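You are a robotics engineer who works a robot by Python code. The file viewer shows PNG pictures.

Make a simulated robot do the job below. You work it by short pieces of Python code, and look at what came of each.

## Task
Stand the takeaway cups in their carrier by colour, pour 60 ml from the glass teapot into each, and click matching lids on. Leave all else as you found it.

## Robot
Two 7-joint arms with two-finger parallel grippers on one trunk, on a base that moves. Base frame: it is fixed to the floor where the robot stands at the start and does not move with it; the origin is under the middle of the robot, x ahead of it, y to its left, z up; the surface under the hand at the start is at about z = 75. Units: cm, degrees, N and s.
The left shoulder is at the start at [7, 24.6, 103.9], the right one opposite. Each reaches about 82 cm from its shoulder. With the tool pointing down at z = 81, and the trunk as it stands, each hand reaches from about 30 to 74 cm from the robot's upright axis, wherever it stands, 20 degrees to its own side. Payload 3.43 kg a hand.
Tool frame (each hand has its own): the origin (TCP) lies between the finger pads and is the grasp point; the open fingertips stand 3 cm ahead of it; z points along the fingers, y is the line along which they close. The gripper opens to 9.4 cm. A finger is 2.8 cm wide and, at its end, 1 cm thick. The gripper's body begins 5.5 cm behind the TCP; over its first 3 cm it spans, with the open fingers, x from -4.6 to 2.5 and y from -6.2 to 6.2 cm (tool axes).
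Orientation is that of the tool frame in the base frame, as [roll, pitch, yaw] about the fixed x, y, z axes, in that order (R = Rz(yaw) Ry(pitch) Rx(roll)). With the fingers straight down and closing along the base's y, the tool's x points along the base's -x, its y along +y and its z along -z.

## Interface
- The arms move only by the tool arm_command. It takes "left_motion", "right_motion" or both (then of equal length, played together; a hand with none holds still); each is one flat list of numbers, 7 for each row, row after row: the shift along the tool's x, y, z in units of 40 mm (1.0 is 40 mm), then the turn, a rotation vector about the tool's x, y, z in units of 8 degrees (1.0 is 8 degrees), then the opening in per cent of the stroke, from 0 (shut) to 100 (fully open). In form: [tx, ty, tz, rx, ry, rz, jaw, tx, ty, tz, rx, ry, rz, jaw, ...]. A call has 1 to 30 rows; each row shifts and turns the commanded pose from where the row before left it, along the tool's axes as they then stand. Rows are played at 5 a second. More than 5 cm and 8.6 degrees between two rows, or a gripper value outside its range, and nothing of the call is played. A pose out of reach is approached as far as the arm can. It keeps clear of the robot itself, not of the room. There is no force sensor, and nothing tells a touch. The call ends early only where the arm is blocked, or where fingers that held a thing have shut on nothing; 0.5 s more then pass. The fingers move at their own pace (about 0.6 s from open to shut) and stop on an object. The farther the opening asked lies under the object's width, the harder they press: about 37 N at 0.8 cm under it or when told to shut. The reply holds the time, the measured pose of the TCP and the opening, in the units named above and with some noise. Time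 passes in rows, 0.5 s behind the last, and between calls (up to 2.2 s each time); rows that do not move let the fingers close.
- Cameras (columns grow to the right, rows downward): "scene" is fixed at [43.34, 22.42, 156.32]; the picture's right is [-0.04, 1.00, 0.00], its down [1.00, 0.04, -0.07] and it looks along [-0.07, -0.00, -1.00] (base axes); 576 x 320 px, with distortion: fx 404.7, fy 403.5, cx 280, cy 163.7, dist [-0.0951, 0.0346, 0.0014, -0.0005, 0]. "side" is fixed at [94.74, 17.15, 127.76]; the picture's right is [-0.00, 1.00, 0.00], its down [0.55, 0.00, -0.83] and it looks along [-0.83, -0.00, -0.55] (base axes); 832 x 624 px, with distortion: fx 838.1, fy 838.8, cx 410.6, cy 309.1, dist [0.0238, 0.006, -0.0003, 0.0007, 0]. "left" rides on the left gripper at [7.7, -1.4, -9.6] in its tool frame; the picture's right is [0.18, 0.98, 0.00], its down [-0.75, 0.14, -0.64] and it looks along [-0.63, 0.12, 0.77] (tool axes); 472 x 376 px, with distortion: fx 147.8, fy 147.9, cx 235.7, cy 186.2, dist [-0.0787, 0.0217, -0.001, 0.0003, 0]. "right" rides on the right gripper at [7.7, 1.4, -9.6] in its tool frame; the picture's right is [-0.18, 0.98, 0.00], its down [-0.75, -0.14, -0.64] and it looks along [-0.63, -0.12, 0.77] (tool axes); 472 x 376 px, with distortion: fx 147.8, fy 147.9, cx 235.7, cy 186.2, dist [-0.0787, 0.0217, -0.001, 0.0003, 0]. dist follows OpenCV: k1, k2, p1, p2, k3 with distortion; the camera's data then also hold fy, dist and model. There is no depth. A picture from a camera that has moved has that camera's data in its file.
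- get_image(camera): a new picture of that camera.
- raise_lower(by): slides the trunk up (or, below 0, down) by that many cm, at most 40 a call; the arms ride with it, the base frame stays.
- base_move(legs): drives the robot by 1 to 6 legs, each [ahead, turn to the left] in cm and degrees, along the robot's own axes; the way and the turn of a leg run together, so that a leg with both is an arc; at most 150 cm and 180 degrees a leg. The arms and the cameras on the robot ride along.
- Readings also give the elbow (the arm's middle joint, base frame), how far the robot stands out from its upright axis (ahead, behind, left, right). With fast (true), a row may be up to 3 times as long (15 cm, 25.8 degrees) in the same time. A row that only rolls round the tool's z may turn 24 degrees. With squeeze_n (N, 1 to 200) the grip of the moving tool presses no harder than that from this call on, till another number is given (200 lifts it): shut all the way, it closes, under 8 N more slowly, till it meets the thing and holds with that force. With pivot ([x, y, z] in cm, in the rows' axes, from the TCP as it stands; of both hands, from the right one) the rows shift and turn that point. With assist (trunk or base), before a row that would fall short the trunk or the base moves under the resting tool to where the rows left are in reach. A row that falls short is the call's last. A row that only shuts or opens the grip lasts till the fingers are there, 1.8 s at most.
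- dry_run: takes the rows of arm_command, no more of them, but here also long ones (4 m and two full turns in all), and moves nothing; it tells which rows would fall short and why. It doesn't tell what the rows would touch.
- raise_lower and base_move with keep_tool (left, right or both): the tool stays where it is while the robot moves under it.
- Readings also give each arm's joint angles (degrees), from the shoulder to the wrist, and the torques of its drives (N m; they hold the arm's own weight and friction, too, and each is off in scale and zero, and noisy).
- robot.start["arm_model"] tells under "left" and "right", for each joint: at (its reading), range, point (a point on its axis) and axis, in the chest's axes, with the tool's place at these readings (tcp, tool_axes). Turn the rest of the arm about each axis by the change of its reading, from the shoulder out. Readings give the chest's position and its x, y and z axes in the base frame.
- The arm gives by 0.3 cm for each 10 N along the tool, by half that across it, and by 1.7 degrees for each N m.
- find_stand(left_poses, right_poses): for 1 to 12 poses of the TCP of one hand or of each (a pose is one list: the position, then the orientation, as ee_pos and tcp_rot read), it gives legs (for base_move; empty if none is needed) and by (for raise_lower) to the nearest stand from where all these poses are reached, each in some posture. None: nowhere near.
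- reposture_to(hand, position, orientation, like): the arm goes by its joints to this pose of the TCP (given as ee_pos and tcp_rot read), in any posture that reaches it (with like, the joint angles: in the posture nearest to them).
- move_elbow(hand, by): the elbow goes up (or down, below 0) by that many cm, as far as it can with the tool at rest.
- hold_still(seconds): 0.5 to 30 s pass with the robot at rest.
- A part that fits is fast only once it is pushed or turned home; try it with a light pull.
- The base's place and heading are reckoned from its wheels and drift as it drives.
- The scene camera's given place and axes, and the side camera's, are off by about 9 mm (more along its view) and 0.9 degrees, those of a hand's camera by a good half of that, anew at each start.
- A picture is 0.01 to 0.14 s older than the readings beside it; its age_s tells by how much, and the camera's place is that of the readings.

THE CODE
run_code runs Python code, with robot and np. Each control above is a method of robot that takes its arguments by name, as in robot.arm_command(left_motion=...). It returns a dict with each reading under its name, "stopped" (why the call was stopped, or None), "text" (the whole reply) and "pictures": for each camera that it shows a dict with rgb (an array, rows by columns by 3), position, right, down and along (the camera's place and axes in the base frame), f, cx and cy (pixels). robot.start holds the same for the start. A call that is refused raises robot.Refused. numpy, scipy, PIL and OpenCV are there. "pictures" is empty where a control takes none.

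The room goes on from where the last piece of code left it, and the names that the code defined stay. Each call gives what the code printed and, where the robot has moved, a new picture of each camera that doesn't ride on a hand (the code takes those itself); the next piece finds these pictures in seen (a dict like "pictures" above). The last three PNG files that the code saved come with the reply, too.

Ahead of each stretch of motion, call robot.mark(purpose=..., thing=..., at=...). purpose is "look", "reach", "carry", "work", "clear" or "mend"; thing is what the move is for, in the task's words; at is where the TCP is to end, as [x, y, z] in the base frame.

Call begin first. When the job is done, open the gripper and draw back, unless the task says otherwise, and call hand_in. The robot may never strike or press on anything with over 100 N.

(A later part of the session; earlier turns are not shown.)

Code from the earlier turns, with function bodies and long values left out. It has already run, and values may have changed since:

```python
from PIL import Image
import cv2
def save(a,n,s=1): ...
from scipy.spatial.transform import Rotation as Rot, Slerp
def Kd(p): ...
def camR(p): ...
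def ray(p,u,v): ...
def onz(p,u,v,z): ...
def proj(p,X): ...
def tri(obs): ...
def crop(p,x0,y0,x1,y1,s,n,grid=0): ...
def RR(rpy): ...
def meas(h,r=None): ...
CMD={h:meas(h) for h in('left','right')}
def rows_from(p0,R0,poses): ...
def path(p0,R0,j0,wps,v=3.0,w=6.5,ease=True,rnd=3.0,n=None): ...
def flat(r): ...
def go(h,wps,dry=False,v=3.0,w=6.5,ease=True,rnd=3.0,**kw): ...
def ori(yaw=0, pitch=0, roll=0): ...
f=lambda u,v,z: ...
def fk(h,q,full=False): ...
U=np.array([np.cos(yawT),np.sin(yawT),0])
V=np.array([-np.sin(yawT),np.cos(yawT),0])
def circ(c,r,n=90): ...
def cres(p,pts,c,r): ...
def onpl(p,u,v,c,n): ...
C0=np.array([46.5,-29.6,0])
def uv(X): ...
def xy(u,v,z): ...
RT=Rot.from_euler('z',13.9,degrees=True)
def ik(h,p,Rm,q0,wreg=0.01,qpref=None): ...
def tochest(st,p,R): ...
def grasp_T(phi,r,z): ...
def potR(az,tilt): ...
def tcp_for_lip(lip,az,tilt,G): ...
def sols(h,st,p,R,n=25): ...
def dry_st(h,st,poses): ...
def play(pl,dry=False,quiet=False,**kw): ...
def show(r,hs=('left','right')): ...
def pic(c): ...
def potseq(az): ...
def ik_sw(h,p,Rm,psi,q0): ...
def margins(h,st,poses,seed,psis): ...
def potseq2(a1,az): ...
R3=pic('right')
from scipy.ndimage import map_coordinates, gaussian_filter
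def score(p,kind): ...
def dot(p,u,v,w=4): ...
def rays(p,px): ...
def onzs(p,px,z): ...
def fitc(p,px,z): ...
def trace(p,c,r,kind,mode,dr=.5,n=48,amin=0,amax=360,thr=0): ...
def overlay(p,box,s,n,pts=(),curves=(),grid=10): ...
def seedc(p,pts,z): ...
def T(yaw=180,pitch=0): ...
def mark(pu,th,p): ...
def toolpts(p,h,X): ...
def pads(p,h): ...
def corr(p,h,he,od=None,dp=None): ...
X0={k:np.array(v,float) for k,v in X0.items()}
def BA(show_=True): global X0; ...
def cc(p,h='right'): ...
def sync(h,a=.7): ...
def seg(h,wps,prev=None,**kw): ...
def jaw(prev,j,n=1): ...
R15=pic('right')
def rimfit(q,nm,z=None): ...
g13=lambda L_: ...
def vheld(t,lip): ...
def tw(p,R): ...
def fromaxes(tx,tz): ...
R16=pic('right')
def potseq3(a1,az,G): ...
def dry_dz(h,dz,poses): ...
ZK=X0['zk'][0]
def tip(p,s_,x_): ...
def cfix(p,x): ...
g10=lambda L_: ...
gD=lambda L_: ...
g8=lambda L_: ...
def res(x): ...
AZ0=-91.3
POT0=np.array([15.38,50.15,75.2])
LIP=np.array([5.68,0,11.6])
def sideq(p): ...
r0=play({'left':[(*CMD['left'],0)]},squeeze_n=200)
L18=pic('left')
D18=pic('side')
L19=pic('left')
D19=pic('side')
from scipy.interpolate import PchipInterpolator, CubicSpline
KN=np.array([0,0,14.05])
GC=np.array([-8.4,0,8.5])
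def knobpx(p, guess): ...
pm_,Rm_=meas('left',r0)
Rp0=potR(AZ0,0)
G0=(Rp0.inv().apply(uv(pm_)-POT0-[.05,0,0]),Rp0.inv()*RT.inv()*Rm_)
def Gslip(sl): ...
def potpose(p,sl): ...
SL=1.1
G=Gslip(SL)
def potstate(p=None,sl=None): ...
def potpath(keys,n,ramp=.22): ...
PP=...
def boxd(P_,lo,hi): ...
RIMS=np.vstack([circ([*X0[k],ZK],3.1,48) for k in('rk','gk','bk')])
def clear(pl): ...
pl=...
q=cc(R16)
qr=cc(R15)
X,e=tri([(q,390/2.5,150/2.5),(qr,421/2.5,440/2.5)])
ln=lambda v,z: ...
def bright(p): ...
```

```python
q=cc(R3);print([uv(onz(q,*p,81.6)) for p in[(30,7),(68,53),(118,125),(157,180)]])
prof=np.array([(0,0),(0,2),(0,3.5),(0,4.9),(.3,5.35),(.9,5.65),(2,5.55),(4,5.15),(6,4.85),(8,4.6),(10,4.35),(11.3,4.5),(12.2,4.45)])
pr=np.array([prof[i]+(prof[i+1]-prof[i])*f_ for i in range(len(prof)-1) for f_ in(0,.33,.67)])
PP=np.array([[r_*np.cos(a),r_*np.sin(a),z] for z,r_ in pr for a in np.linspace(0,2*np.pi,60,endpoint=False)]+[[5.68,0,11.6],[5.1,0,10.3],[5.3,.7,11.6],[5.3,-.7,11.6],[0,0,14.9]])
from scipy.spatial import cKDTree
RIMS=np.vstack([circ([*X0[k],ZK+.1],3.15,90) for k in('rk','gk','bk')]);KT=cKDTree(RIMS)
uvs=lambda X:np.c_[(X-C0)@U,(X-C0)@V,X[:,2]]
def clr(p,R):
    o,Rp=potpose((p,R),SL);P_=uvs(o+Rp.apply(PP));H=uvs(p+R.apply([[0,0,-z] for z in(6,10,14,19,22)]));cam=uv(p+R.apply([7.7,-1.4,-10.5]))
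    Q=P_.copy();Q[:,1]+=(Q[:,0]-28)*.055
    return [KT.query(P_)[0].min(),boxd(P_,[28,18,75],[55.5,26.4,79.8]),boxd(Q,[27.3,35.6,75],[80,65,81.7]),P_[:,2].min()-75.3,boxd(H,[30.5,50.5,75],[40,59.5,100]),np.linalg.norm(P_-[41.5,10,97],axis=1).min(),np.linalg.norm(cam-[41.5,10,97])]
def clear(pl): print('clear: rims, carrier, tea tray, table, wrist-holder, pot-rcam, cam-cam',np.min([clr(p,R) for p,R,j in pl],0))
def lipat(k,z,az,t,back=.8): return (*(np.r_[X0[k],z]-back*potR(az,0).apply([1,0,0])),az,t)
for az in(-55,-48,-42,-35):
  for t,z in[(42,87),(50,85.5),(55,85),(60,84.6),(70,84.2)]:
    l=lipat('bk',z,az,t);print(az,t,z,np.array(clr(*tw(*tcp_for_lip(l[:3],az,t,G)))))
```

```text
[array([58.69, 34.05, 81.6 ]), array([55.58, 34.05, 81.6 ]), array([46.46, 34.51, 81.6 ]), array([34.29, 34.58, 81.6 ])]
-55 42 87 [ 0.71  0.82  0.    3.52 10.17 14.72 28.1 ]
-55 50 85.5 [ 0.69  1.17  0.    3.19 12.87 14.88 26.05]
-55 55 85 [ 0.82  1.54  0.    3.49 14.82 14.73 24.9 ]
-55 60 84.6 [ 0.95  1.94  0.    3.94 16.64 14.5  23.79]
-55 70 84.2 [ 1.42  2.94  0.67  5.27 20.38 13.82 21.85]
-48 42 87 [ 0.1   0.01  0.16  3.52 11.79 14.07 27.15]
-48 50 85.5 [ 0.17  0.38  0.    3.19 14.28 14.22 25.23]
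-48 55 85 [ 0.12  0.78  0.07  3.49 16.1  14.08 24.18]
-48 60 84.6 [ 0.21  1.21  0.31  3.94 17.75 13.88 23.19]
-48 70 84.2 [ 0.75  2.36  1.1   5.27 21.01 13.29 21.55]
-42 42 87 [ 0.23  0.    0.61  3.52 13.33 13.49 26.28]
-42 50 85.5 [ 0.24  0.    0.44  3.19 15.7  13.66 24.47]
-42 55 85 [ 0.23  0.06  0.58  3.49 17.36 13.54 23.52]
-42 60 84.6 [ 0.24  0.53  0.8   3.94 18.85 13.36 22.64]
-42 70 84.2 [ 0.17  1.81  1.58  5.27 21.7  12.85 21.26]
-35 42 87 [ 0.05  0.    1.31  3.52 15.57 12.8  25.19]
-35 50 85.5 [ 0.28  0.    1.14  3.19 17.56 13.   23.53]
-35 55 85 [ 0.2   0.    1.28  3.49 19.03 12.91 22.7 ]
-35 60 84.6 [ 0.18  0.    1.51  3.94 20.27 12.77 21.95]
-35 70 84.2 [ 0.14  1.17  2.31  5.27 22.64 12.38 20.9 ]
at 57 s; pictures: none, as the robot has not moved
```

```python
def clr(p,R):
    o,Rp=potpose((p,R),SL);P_=uvs(o+Rp.apply(PP));H=uvs(p+R.apply([[0,0,-z] for z in(6,10,14,19,22)]));cam=uv(p+R.apply([7.7,-1.4,-10.5]))
    Q=P_.copy();Q[:,1]+=(Q[:,0]-28)*.035
    return [KT.query(P_)[0].min(),boxd(P_,[28,18,75],[55.5,26.4,79.8]),boxd(Q,[27.5,35.0,75],[80,65,81.7]),P_[:,2].min()-75.3,boxd(H,[30.5,50.5,75],[40,59.5,100]),np.linalg.norm(P_-[41.5,10,97],axis=1).min(),np.linalg.norm(cam-[41.5,10,97])]
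def zmin(k,az,t,m=.9,back=.6):
    for z in np.arange(92,84,-.2):
        l=lipat(k,z,az,t,back)
        if min(clr(*tw(*tcp_for_lip(l[:3],az,t,G)))[:3])<m: break
    return round(z+.2,1)
ts=(40,46,52,58,64,70,76)
for k in('rk','gk'):
    for az in(-80,-65,-55,-45,-35): print(k,az,[float(zmin(k,az,t)) for t in ts])
def drypot(keys):
    return dry_dz('left',0,[tcp_for_lip(k[:3],k[3],k[4],G) for k in keys])[:170]
pre=[(16.3,40,91,-90,1),(20.5,27,93,-83,2),(27,21,96.5,-76,12),(31.5,21.7,94.5,-76,28)]
for azr in(-60,-52,-45,-38):
  for az in(-60,):
    print(azr,drypot(pre+[lipat('rk',91,(azr-76)/2,38),lipat('rk',87,azr,44),lipat('rk',85,azr,55),lipat('rk',85,azr,72),lipat('rk',87,azr,50),lipat('gk',88,az,52),lipat('gk',85,az,76),lipat('bk',87,az,58),lipat('bk',85,az,84),lipat('bk',88,az,55),(36,22,91,-76,42)]+pre[::-1]))
```

```text
rk -80 [88.6, 88.0, 87.4, 86.8, 86.2, 85.4, 84.4]
rk -65 [88.8, 88.2, 87.4, 86.6, 85.8, 85.0, 84.4]
rk -55 [88.4, 87.8, 87.0, 86.2, 85.2, 84.4, 84.4]
rk -45 [88.6, 87.0, 86.2, 85.2, 84.4, 84.4, 84.4]
rk -35 [88.6, 87.0, 85.4, 84.4, 84.4, 84.4, 84.4]
gk -80 [88.8, 88.2, 87.8, 87.2, 86.4, 85.6, 84.6]
gk -65 [89.0, 88.4, 87.6, 86.8, 86.0, 85.2, 84.4]
gk -55 [88.8, 88.0, 87.2, 86.4, 85.6, 84.6, 84.4]
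gk -45 [91.6, 90.0, 88.4, 87.0, 86.0, 85.0, 84.4]
gk -35 [92.2, 91.2, 90.0, 88.8, 87.4, 86.2, 85.2]
-60 every row is in reach
-52 every row is in reach
-45 every row is in reach
-38 left hand would fall short: row 5, 6, 7, 8, 9, 10 (row 5: joint 4, 5 at its end (1 is at the shoulder); short by 0.9 cm and 6.0 degrees; another posture of the arm reache
at 57 s; pictures: scene, side
```

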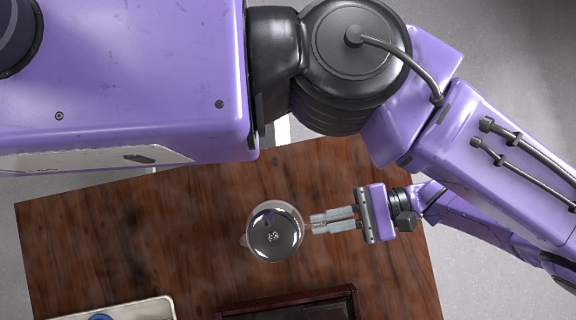

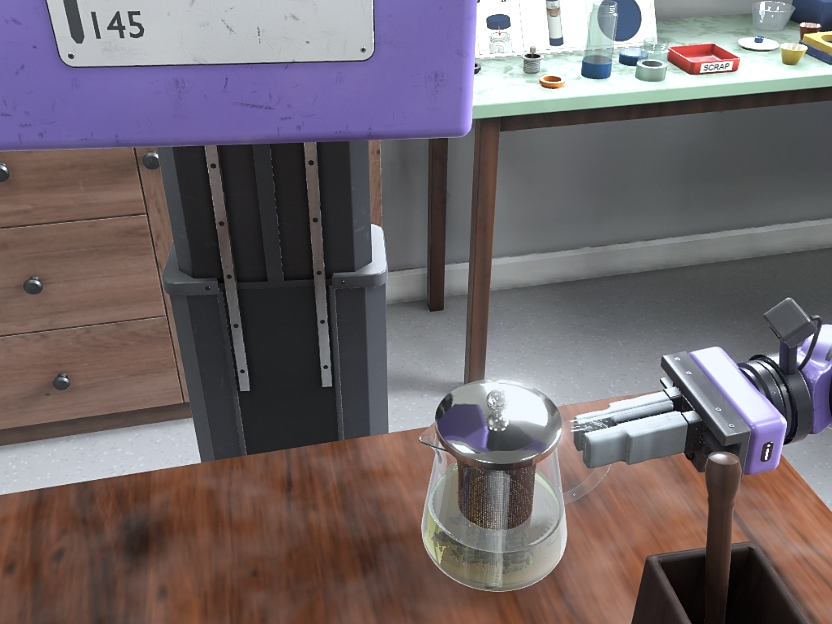

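```python
AZ=-55
def zl(t,k='gk'): return float(np.interp(t,ts,[88.8,88.0,87.2,86.4,85.6,84.7,84.4]))+{'rk':-.1,'gk':0,'bk':.2}[k]
pl=potpath([(16.3,40,91,-90,1),(20.5,27,94,-83,2),(27,21,96.8,-76,12),(31.5,21.7,94.5,-76,28),(32.8,22.6,91,-66,37),lipat('rk',88.6,AZ,42,.7)],30)
clear(pl[3:]);print(np.abs(np.array(rows_from(*CMD['left'],pl))).max(0))
assert min(np.min([clr(p,R) for p,R,j in pl[3:]],0))>.8
mark('carry','glass teapot',pl[-1][0])
play({'left':pl})
def look(box=(110,0,370,160),s=4):
    Rp_=pic('right');Lp=pic('left');print('knob',knobpx(Lp,None),'state',potstate(Lp))
    o,Rp=potpose(Lp,SL);q=cc(Rp_)
    cv=[o+Rp.apply(circ([0,0,12.08],4.45))]
    overlay(q,box,s,'a.png',[proj(q,o+Rp.apply(LIP)),proj(q,o+Rp.apply(KN))],cv);crop(Lp,110,0,370,230,4,'b.png',10)
    return Rp_,Lp
R20,L20=look();D20=pic('side');S20=pic('scene')
```

```text
clear: rims, carrier, tea tray, table, wrist-holder, pot-rcam, cam-cam [ 2.7   1.89  1.19  2.99  8.74 15.56 32.92]
[0.37 0.33 0.48 0.42 0.57 0.33 0.  ]
t 65.7 stopped None base [27.3, 3.12, 5.2] chest [27.36, 3.08, 121.95] {"left joints allow a turn about the tool's z of": [330.0, -200.0]}
left [63.1, 9.24, 96.84] uv [25.44 33.71 96.84] [179.3, -44.7, -40.7] err [-0.02  0.    0.31] gap 0.84 
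   q [34.4, 50.2, 112.9, 142.7, 3.7, 76.5, 17.2] tau [10.85, 0.03, 7.22, 6.88, -0.86, -1.3, -0.06] el [ 15.61  78.24 105.53]
knob (array([-3.2,  5. ]), np.float32(0.5238114)) state (array([33.  , 22.68, 89.03]), np.float64(-55.34934529970208), np.float64(41.49827617182438), np.float64(-0.5143673963344751))
at 66 s; pictures: scene, side, a.png, b.png
```

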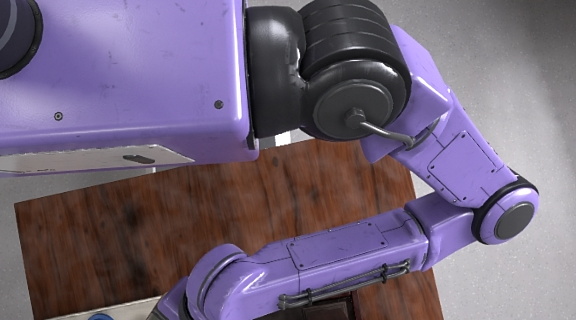

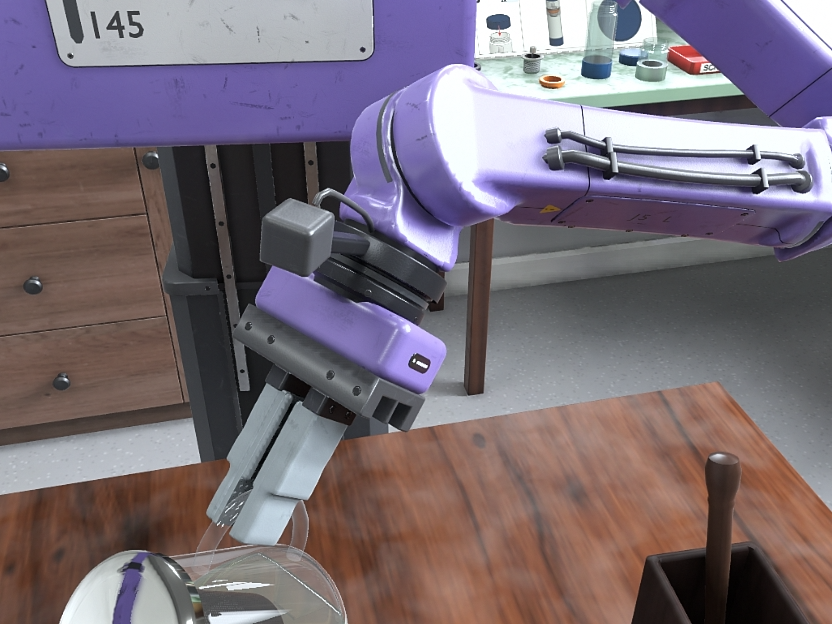

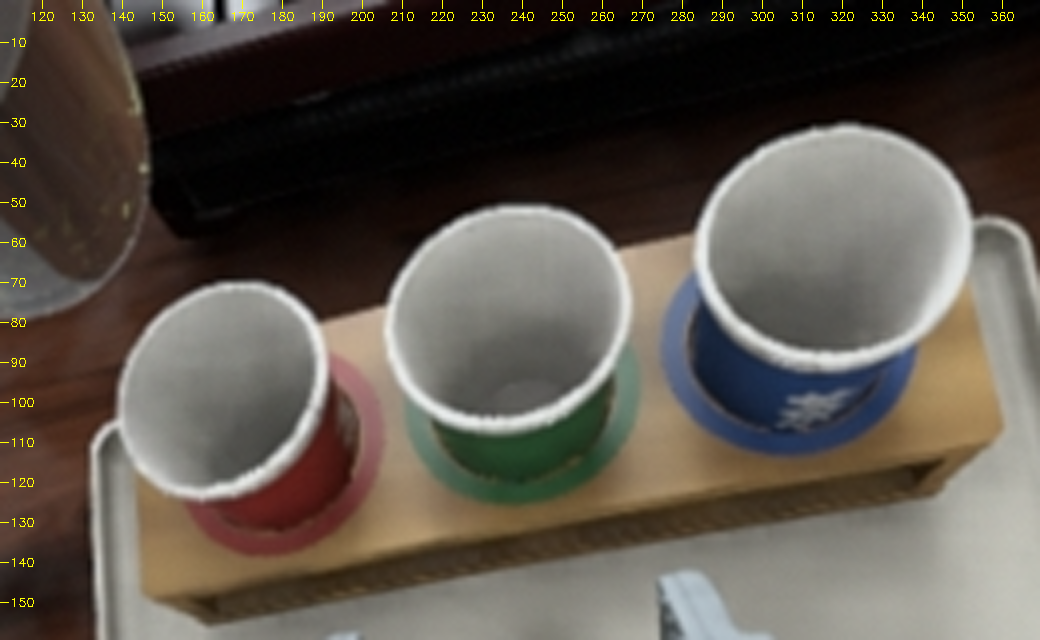

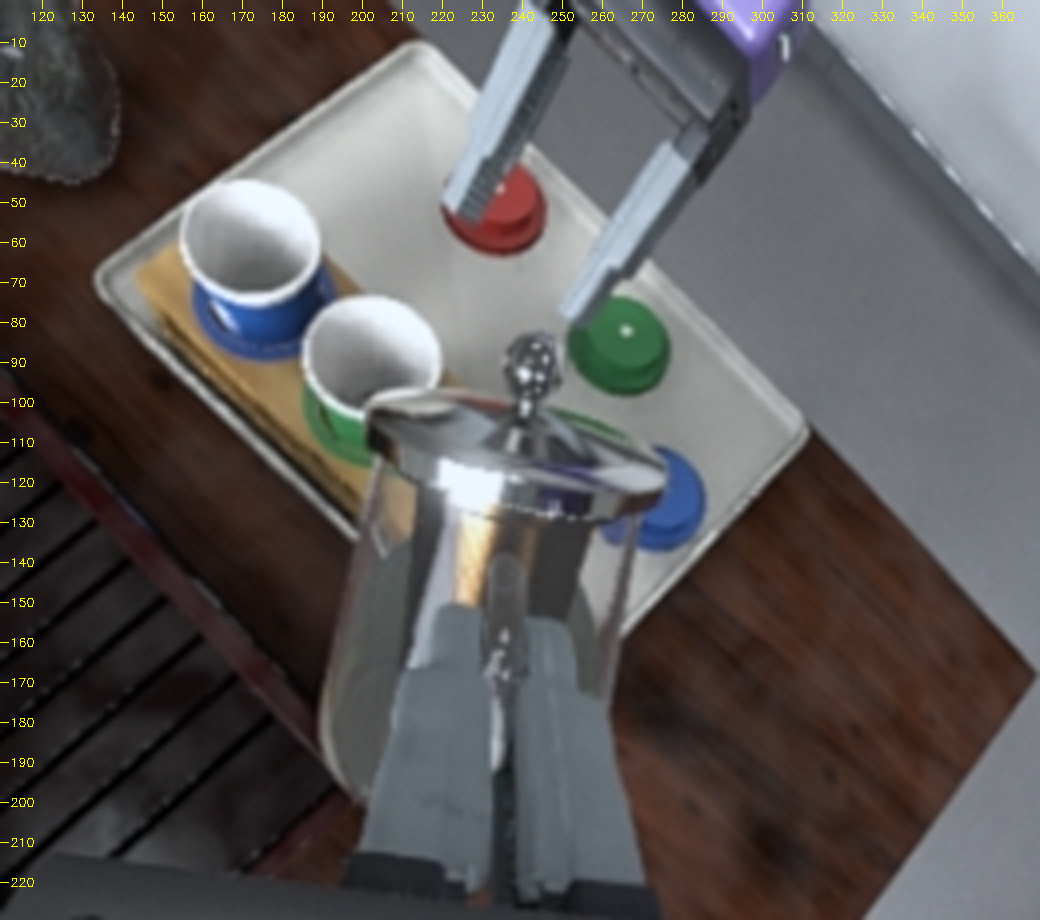

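```python
def sphere_outline(q,X,r):
    d=X-q['position'];d/=np.linalg.norm(d);a=np.cross(d,[0,0,1.]);a/=np.linalg.norm(a);b=np.cross(d,a);t=np.linspace(0,2*np.pi,40,endpoint=False)
    return X+r*(np.cos(t)[:,None]*a+np.sin(t)[:,None]*b)
def knobfit(p):
    q=cc(p,'left');o,Rp=potpose(p,2.);X=o+Rp.apply(KN);c0=proj(q,X)[0];sh=proj(q,sphere_outline(q,X,.83))-c0;a=p['rgb'].astype(float);best=(-1,)
    for dx in np.arange(-5,5,.25):
        for dy in np.arange(-8,14,.25):
            i=c0+[dx,dy]+sh*.86;e=c0+[dx,dy]+sh*1.14
            d=np.sqrt(sum((map_coordinates(a[...,k],i.T[::-1],order=1)-map_coordinates(a[...,k],e.T[::-1],order=1))**2 for k in range(3)))
            sc=np.sqrt(d).mean()
            if sc>best[0]: best=(sc,c0+[dx,dy])
    return best[1],sh
K18=knobfit(L18)[0]
def slip(p): k=knobfit(p)[0]-K18;return round(float(k@np.array([-.35,1.35])/(.35**2+1.35**2)),2),round(float(k@np.array([.968,.251])),2)
t_=[]
for p in(L18,L19,L20):
    k,sh=knobfit(p);print(k,slip(p));t_.append(overlay(p,(222,70,266,120),8,None,[k+sh],grid=10))
Image.fromarray(np.hstack(t_)).save('a.png')
SL=slip(L20)[0];G=Gslip(SL);print(potstate(),potstate(CMD['left']))
o,Rp=potpose(D20,SL)
overlay(sideq(D20),(30,440,400,624),3,'b.png',[],[o+Rp.apply(circ([0,0,12.08],4.45)),o+Rp.apply(circ([0,0,.9],5.65))],20)
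print(proj(cc(R20),xy(33.1,22.8,86.5)))
q=cc(L20,'left')
for nm in('gl','rl'):
    pr=proj(q,xy(*X0[nm],X0['zl'][0]))[0];print(nm,pr,dot(L20,*pr,2))
print(uv(fitc(q,trace(q,xy(*X0['bk'],ZK),3.2,'min','fall',.6),ZK)[0]),X0['bk'])
```

```text
[244.27  87.37] (0.0, 0.0)
[244.    88.16] (0.6, -0.06)
[243.26  91.36] (2.95, 0.02)
(array([32.86, 22.86, 88.63]), np.float64(-55.34934529970209), np.float64(43.34827617182437), np.float64(-0.5143673963344751)) (array([32.97, 23.  , 88.2 ]), np.float64(-55.0), np.float64(43.84999999999999), np.float64(0.0))
[[135.56  67.74]]
gl [265.13  82.17] [266.18  82.26]
rl [232.99  46.6 ] [234.53  46.59]
[49.62 22.03 82.89] [49.6 22.1]
at 66 s; pictures: a.png, b.png
```

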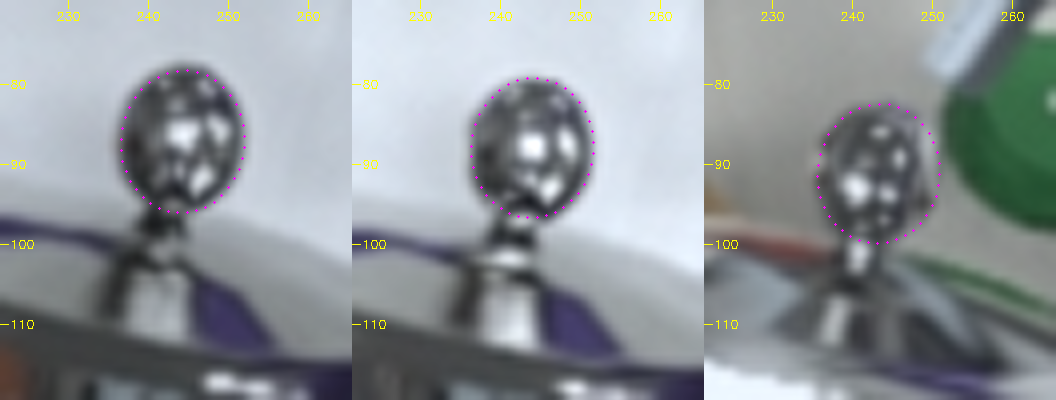

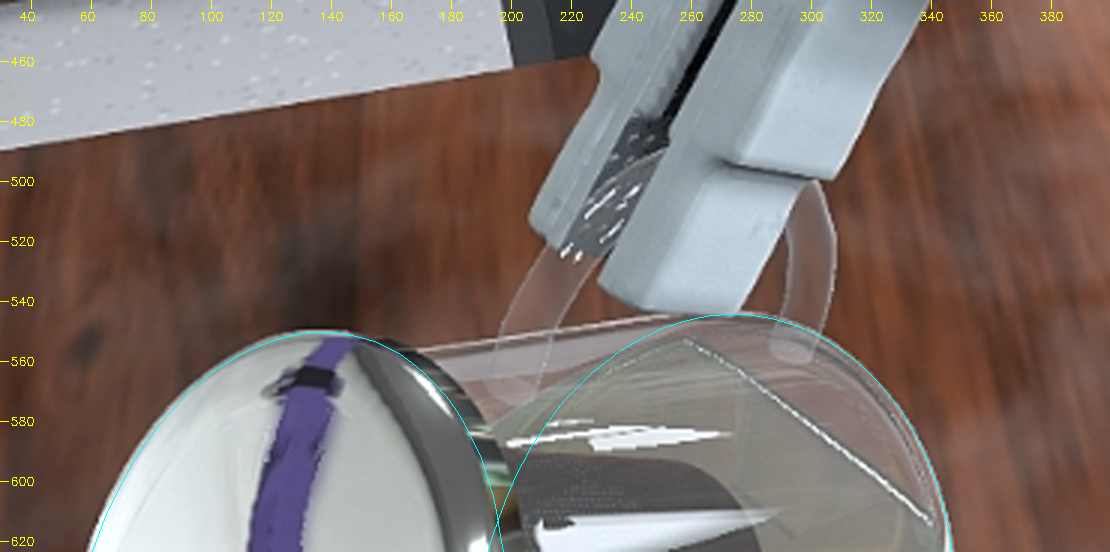

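```python
RF,DF,RTOP=2.37,5.98,2.92
def rcup(h): return RF+(RTOP-RF)*h/DF
def vol(h): r_=rcup(h);return np.pi*h*(RF*RF+RF*r_+r_*r_)/3
hs=np.linspace(0,6,601);hof=lambda v:float(np.interp(v,vol(hs),hs))
def look(k,box,s=6,new=True,lev=(60,)):
    Rp_=pic('right');Lp=pic('left');sl=slip(Lp);print('slip',sl,'state',potstate(Lp,sl[0]))
    o,Rp=potpose(Lp,sl[0]);q=cc(Rp_)
    a=overlay(q,box,s,None);b=overlay(q,box,s,None,[proj(q,o+Rp.apply(LIP)),proj(q,o+Rp.apply(KN))],[o+Rp.apply(circ([0,0,12.08],4.45))]+[circ(xy(*X0[k],ZK-DF+hof(v)),rcup(hof(v))) for v in lev])
    Image.fromarray(np.hstack([a,b])).save('a.png')
    return Rp_,Lp
R20,L20=look('rk',(40,0,210,145),5);save(R20['rgb'],'r.png',2.5)
```

```text
slip (2.95, 0.02) state (array([32.86, 22.86, 88.63]), np.float64(-55.34934529970209), np.float64(43.34827617182437), np.float64(-0.5143673963344751))
at 66 s; pictures: a.png, r.png
```

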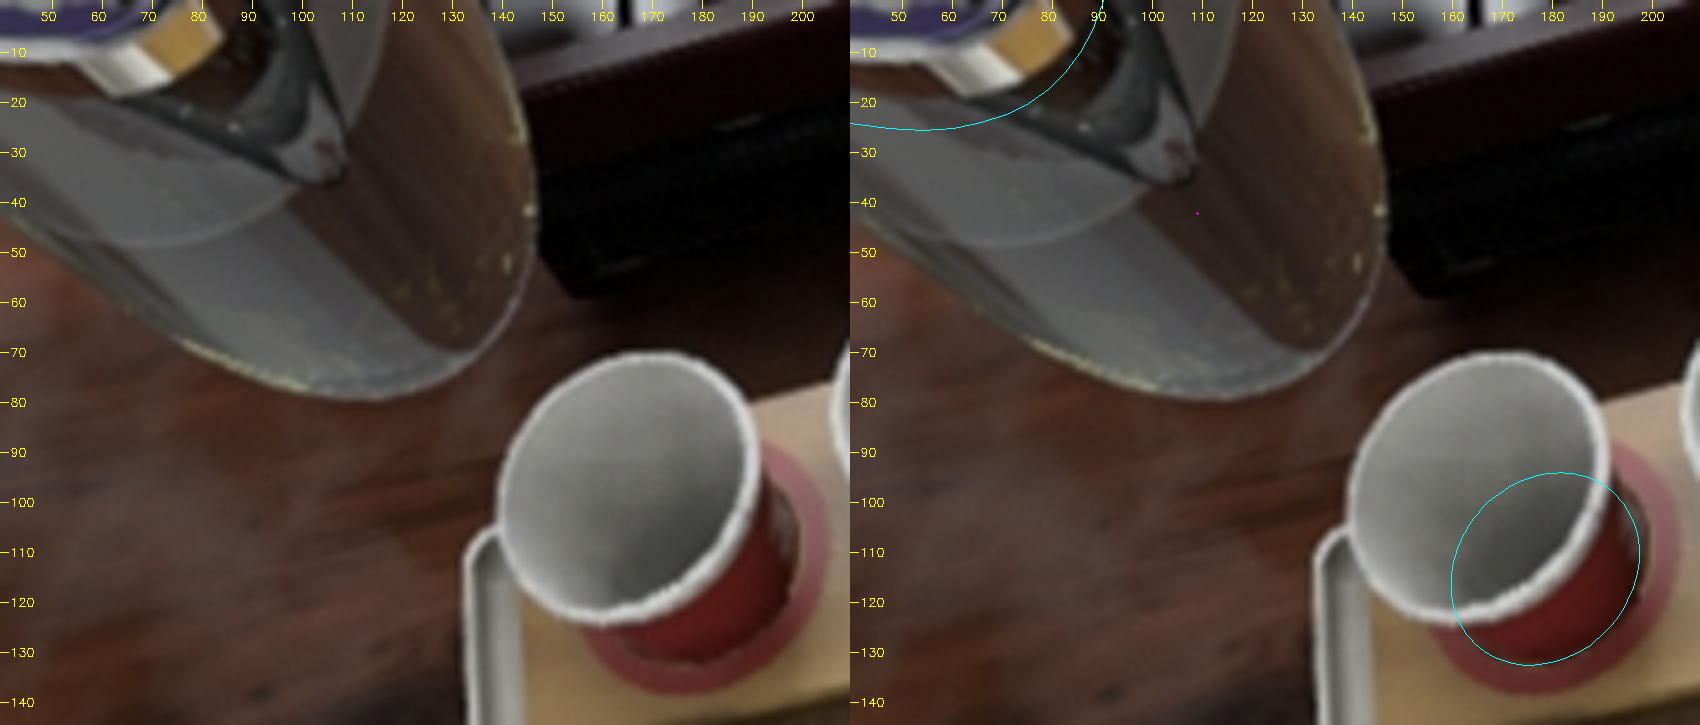

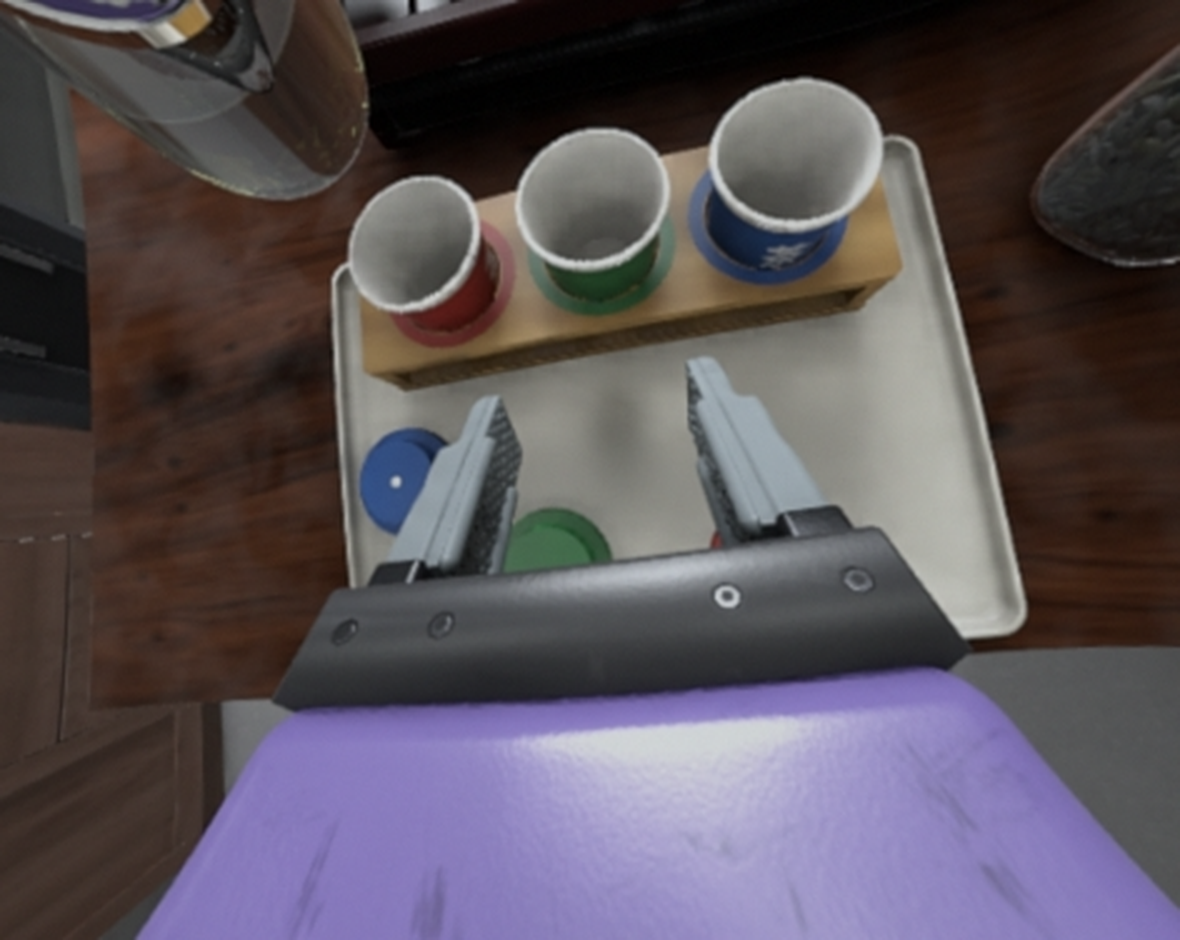

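```python
sync('left',1)
LOG=[]
def tiltto(k,t,n,hold=0,back=.9,ramp=.3):
    global SL,G
    t0=potstate(CMD['left'])[2]
    pl=potpath([lipat(k,zl(t,k)-.2,AZ,t,back)],n,ramp);c=np.min([clr(p,R) for p,R,j in pl],0);assert c[:3].min()>.4,c
    r=play({'left':pl+[pl[-1]]*hold},quiet=True);print('t',r['time'],'q',r['left_joint angles'],'tau',r['left_joint torques'],'el',uv(r['left_elbow']));return r
BOX={'rk':(70,15,210,145),'gk':(165,0,305,130),'bk':(250,0,390,130)}
def obs(k,s=6):
    global SL,G
    a,b=look(k,BOX[k],s);LOG.append((k,a,b));SL=slip(b)[0];G=Gslip(SL);print('time',a['t'],b['t'],'cmd tilt',potstate(CMD['left'])[2]);return a,b
mark('work','glass teapot: pour into the red cup',xy(*tcp_for_lip(lipat('rk',86,AZ,60)[:3],AZ,60,G)[0]))
tiltto('rk',53,7);obs('rk');
```

```text
t 67.5 q [42.9, 42.3, 111.4, 137.4, 8.4, 91.9, 10.5] tau [12.46, 0.15, 7.72, 6.06, -0.91, -1.02, -0.05] el [ 19.14  74.15 105.74]
slip (3.13, -0.11) state (array([32.92, 23.04, 86.82]), np.float64(-55.035540097017275), np.float64(53.13310454582143), np.float64(0.10418580218765015))
time 67.5 67.5 cmd tilt 53.17999999999999
at 68 s; pictures: scene, side, a.png
```

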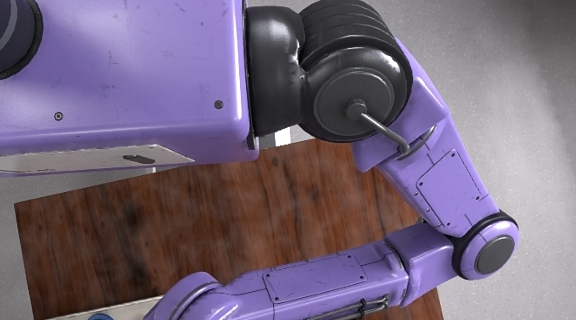

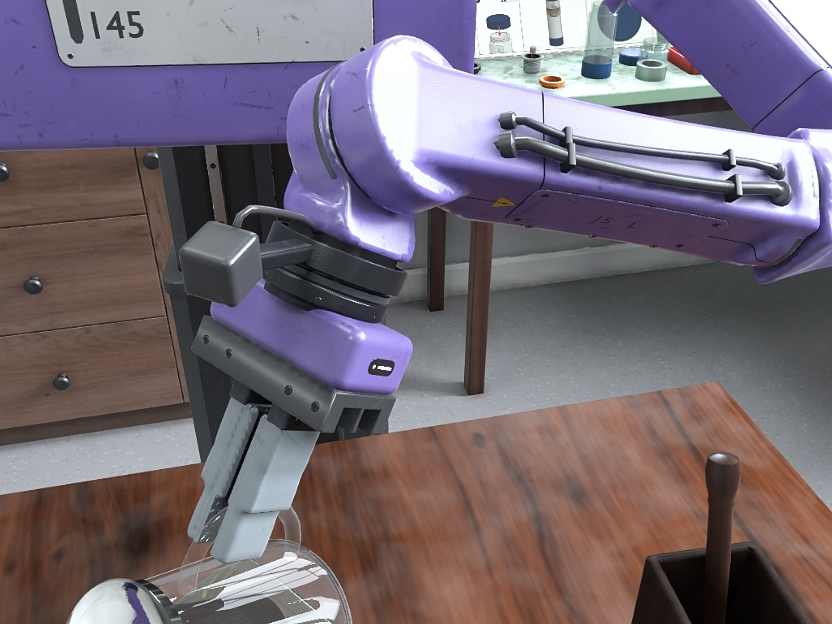

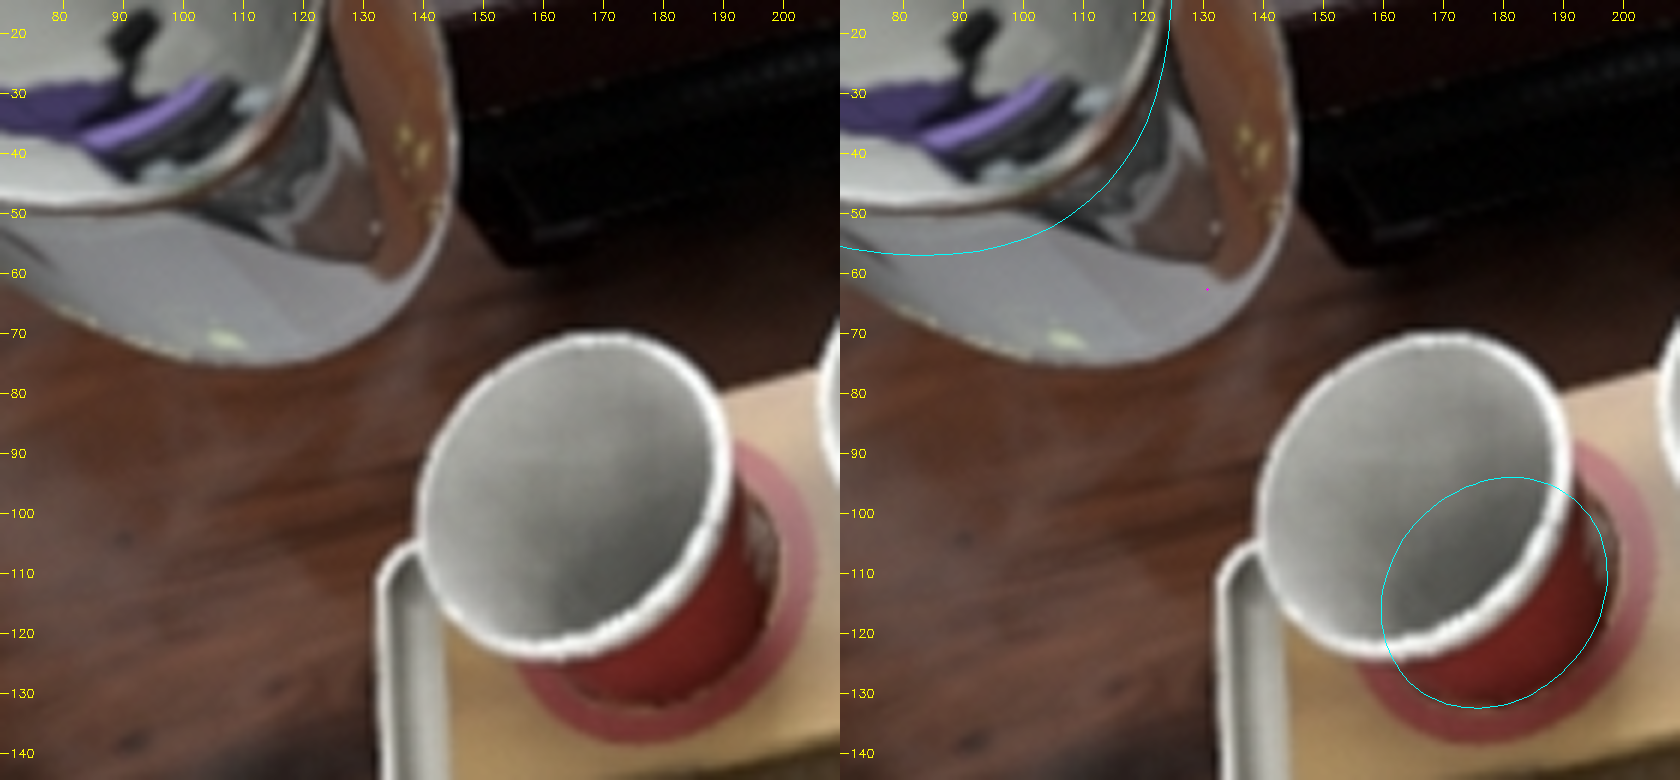

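```python
tiltto('rk',56.5,3,back=.7);obs('rk');
```

```text
t 68.8 q [46.2, 39.2, 110.6, 134.5, 10.4, 96.2, 8.9] tau [13.04, -1.14, 8.0, 5.43, -0.84, -0.93, 0.04] el [ 20.6   72.94 105.53]
slip (3.18, -0.07) state (array([33.06, 22.8 , 86.25]), np.float64(-54.94131269027837), np.float64(56.48309995957876), np.float64(0.09621081729277611))
time 68.8 68.8 cmd tilt 56.550000000000004
at 69 s; pictures: scene, side, a.png
```

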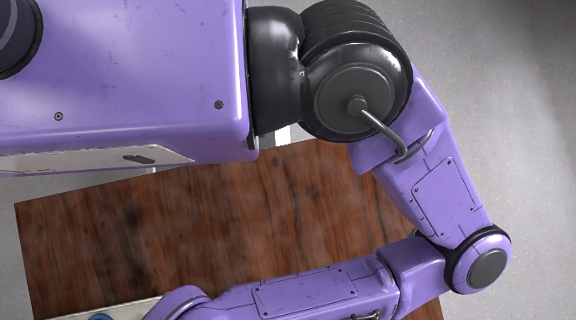

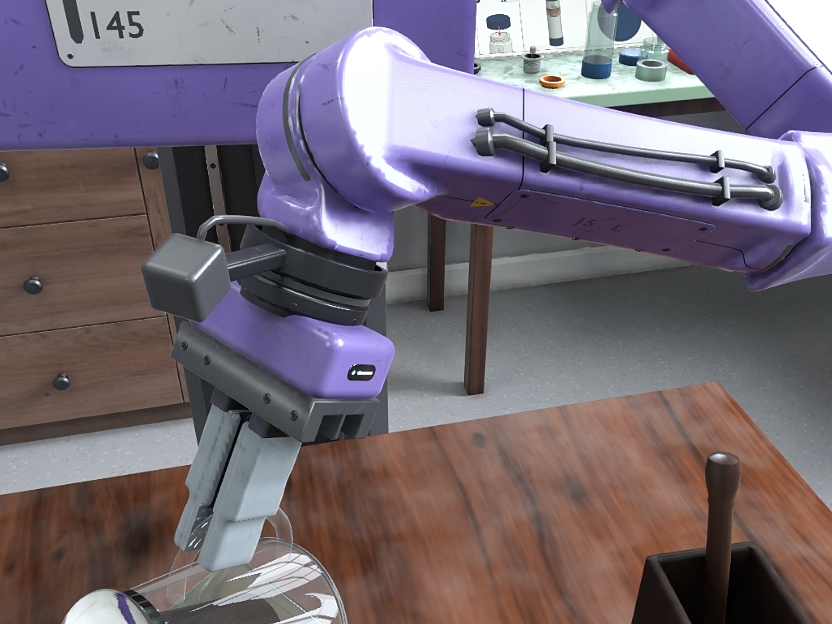

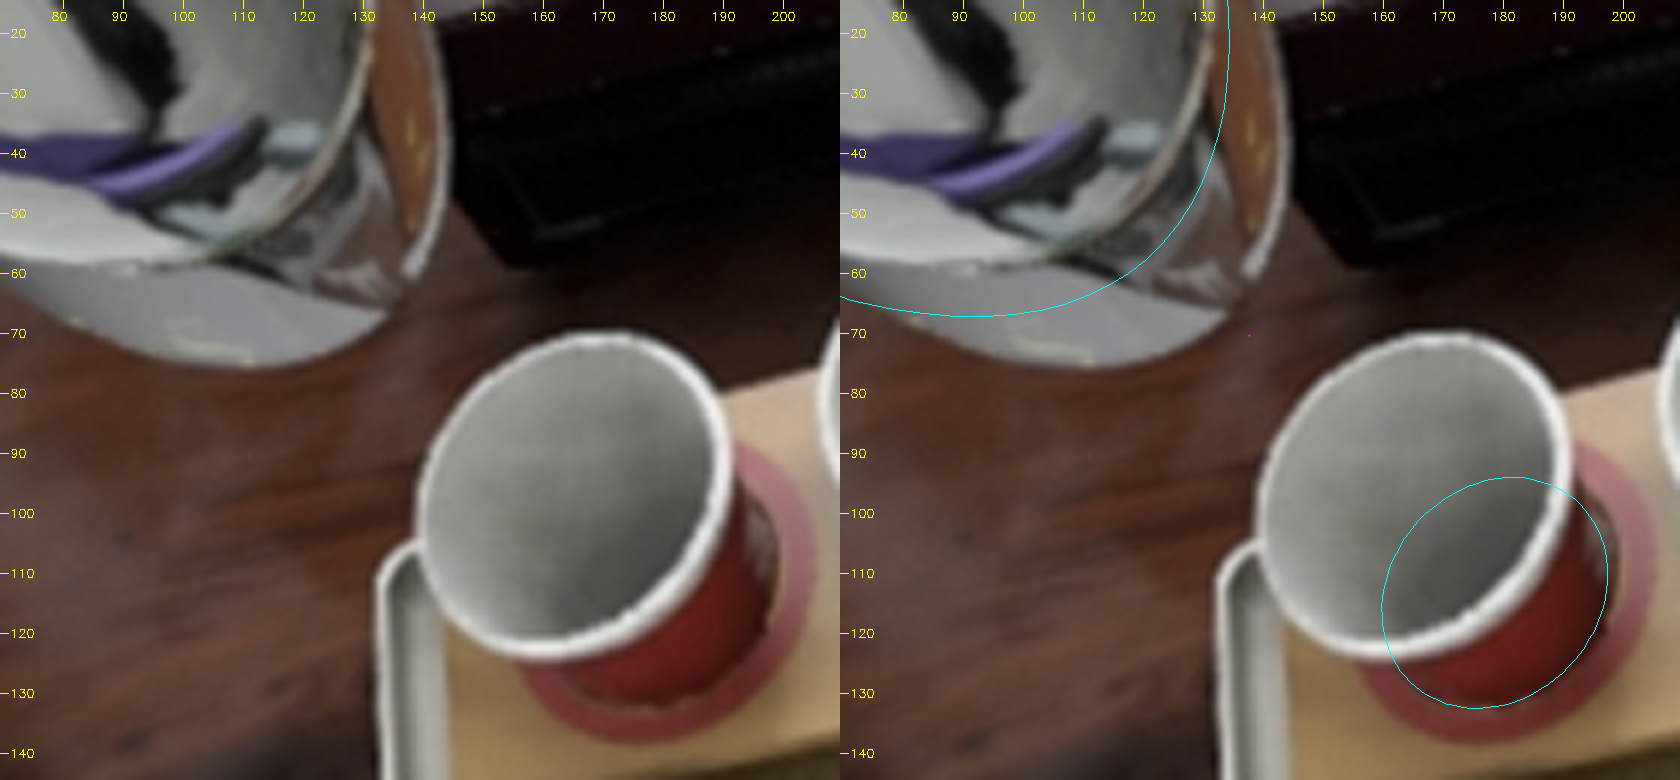

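```python
a,b=obs('rk');q=cc(b,'left');o,Rp=potpose(b,SL)
overlay(q,(165,70,305,220),7,'b.png',[proj(q,o+Rp.apply(LIP))],[circ(xy(*X0['rk'],ZK),3.2)]);
```

```text
slip (3.18, -0.07) state (array([33.06, 22.8 , 86.25]), np.float64(-54.94131269027837), np.float64(56.48309995957876), np.float64(0.09621081729277611))
time 68.8 68.8 cmd tilt 56.550000000000004
at 69 s; pictures: a.png, b.png
```

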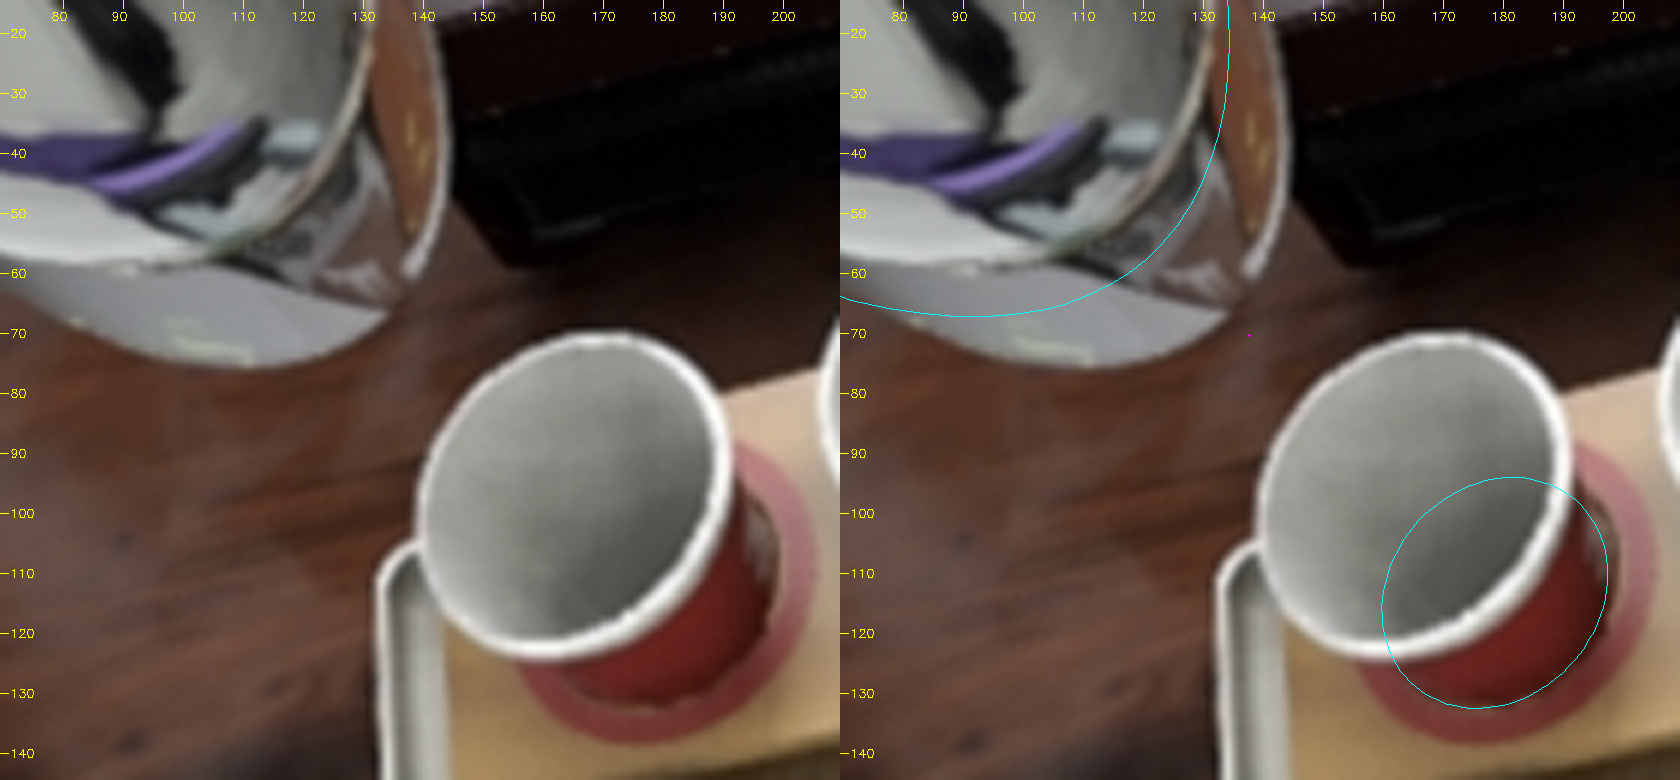

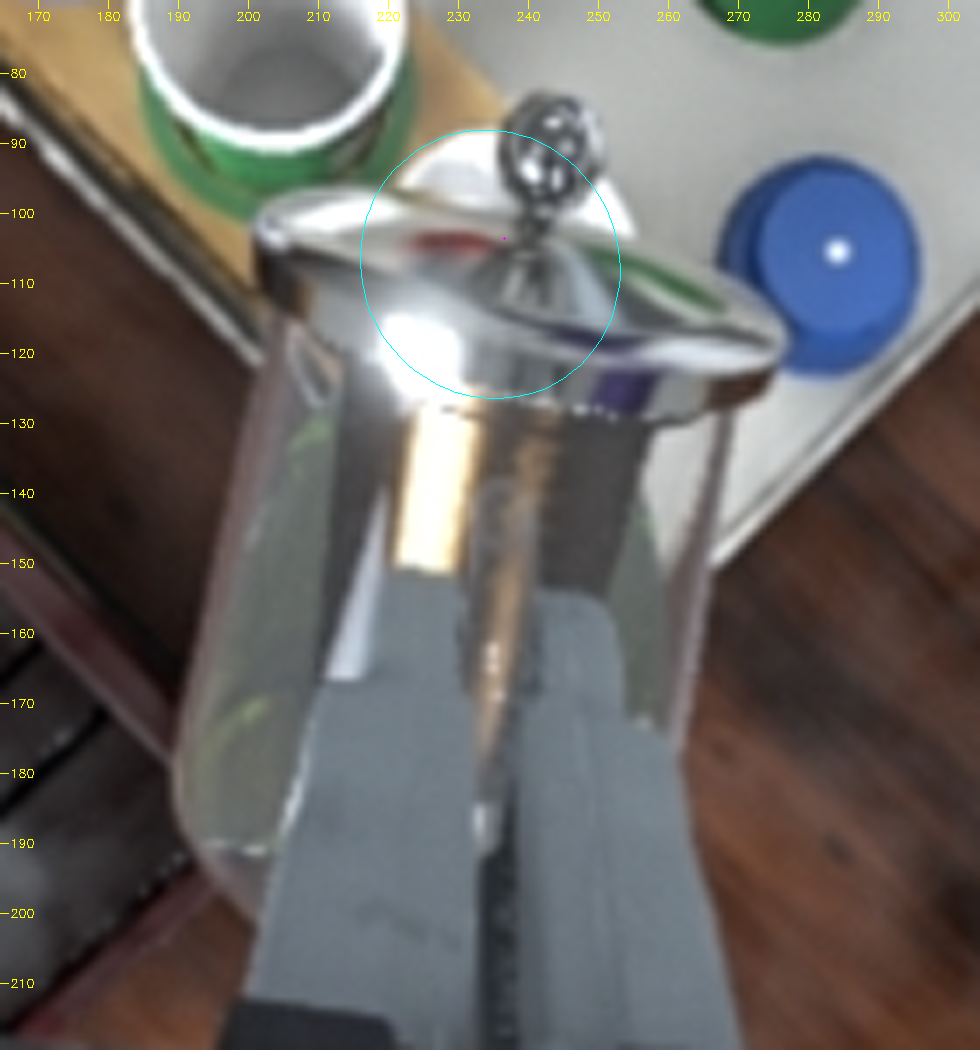

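```python
tiltto('rk',60,3,back=.7);obs('rk');
```

```text
t 69.8 q [49.6, 36.3, 109.8, 131.5, 12.5, 100.5, 7.2] tau [13.37, -1.54, 8.39, 5.01, -0.59, -0.8, -0.05] el [ 21.79  71.56 106.67]
slip (3.14, -0.06) state (array([33.05, 22.86, 85.82]), np.float64(-54.99920786160728), np.float64(59.84328241260338), np.float64(0.1756253879774102))
time 69.8 69.8 cmd tilt 59.95999999999999
at 70 s; pictures: scene, side, a.png
```

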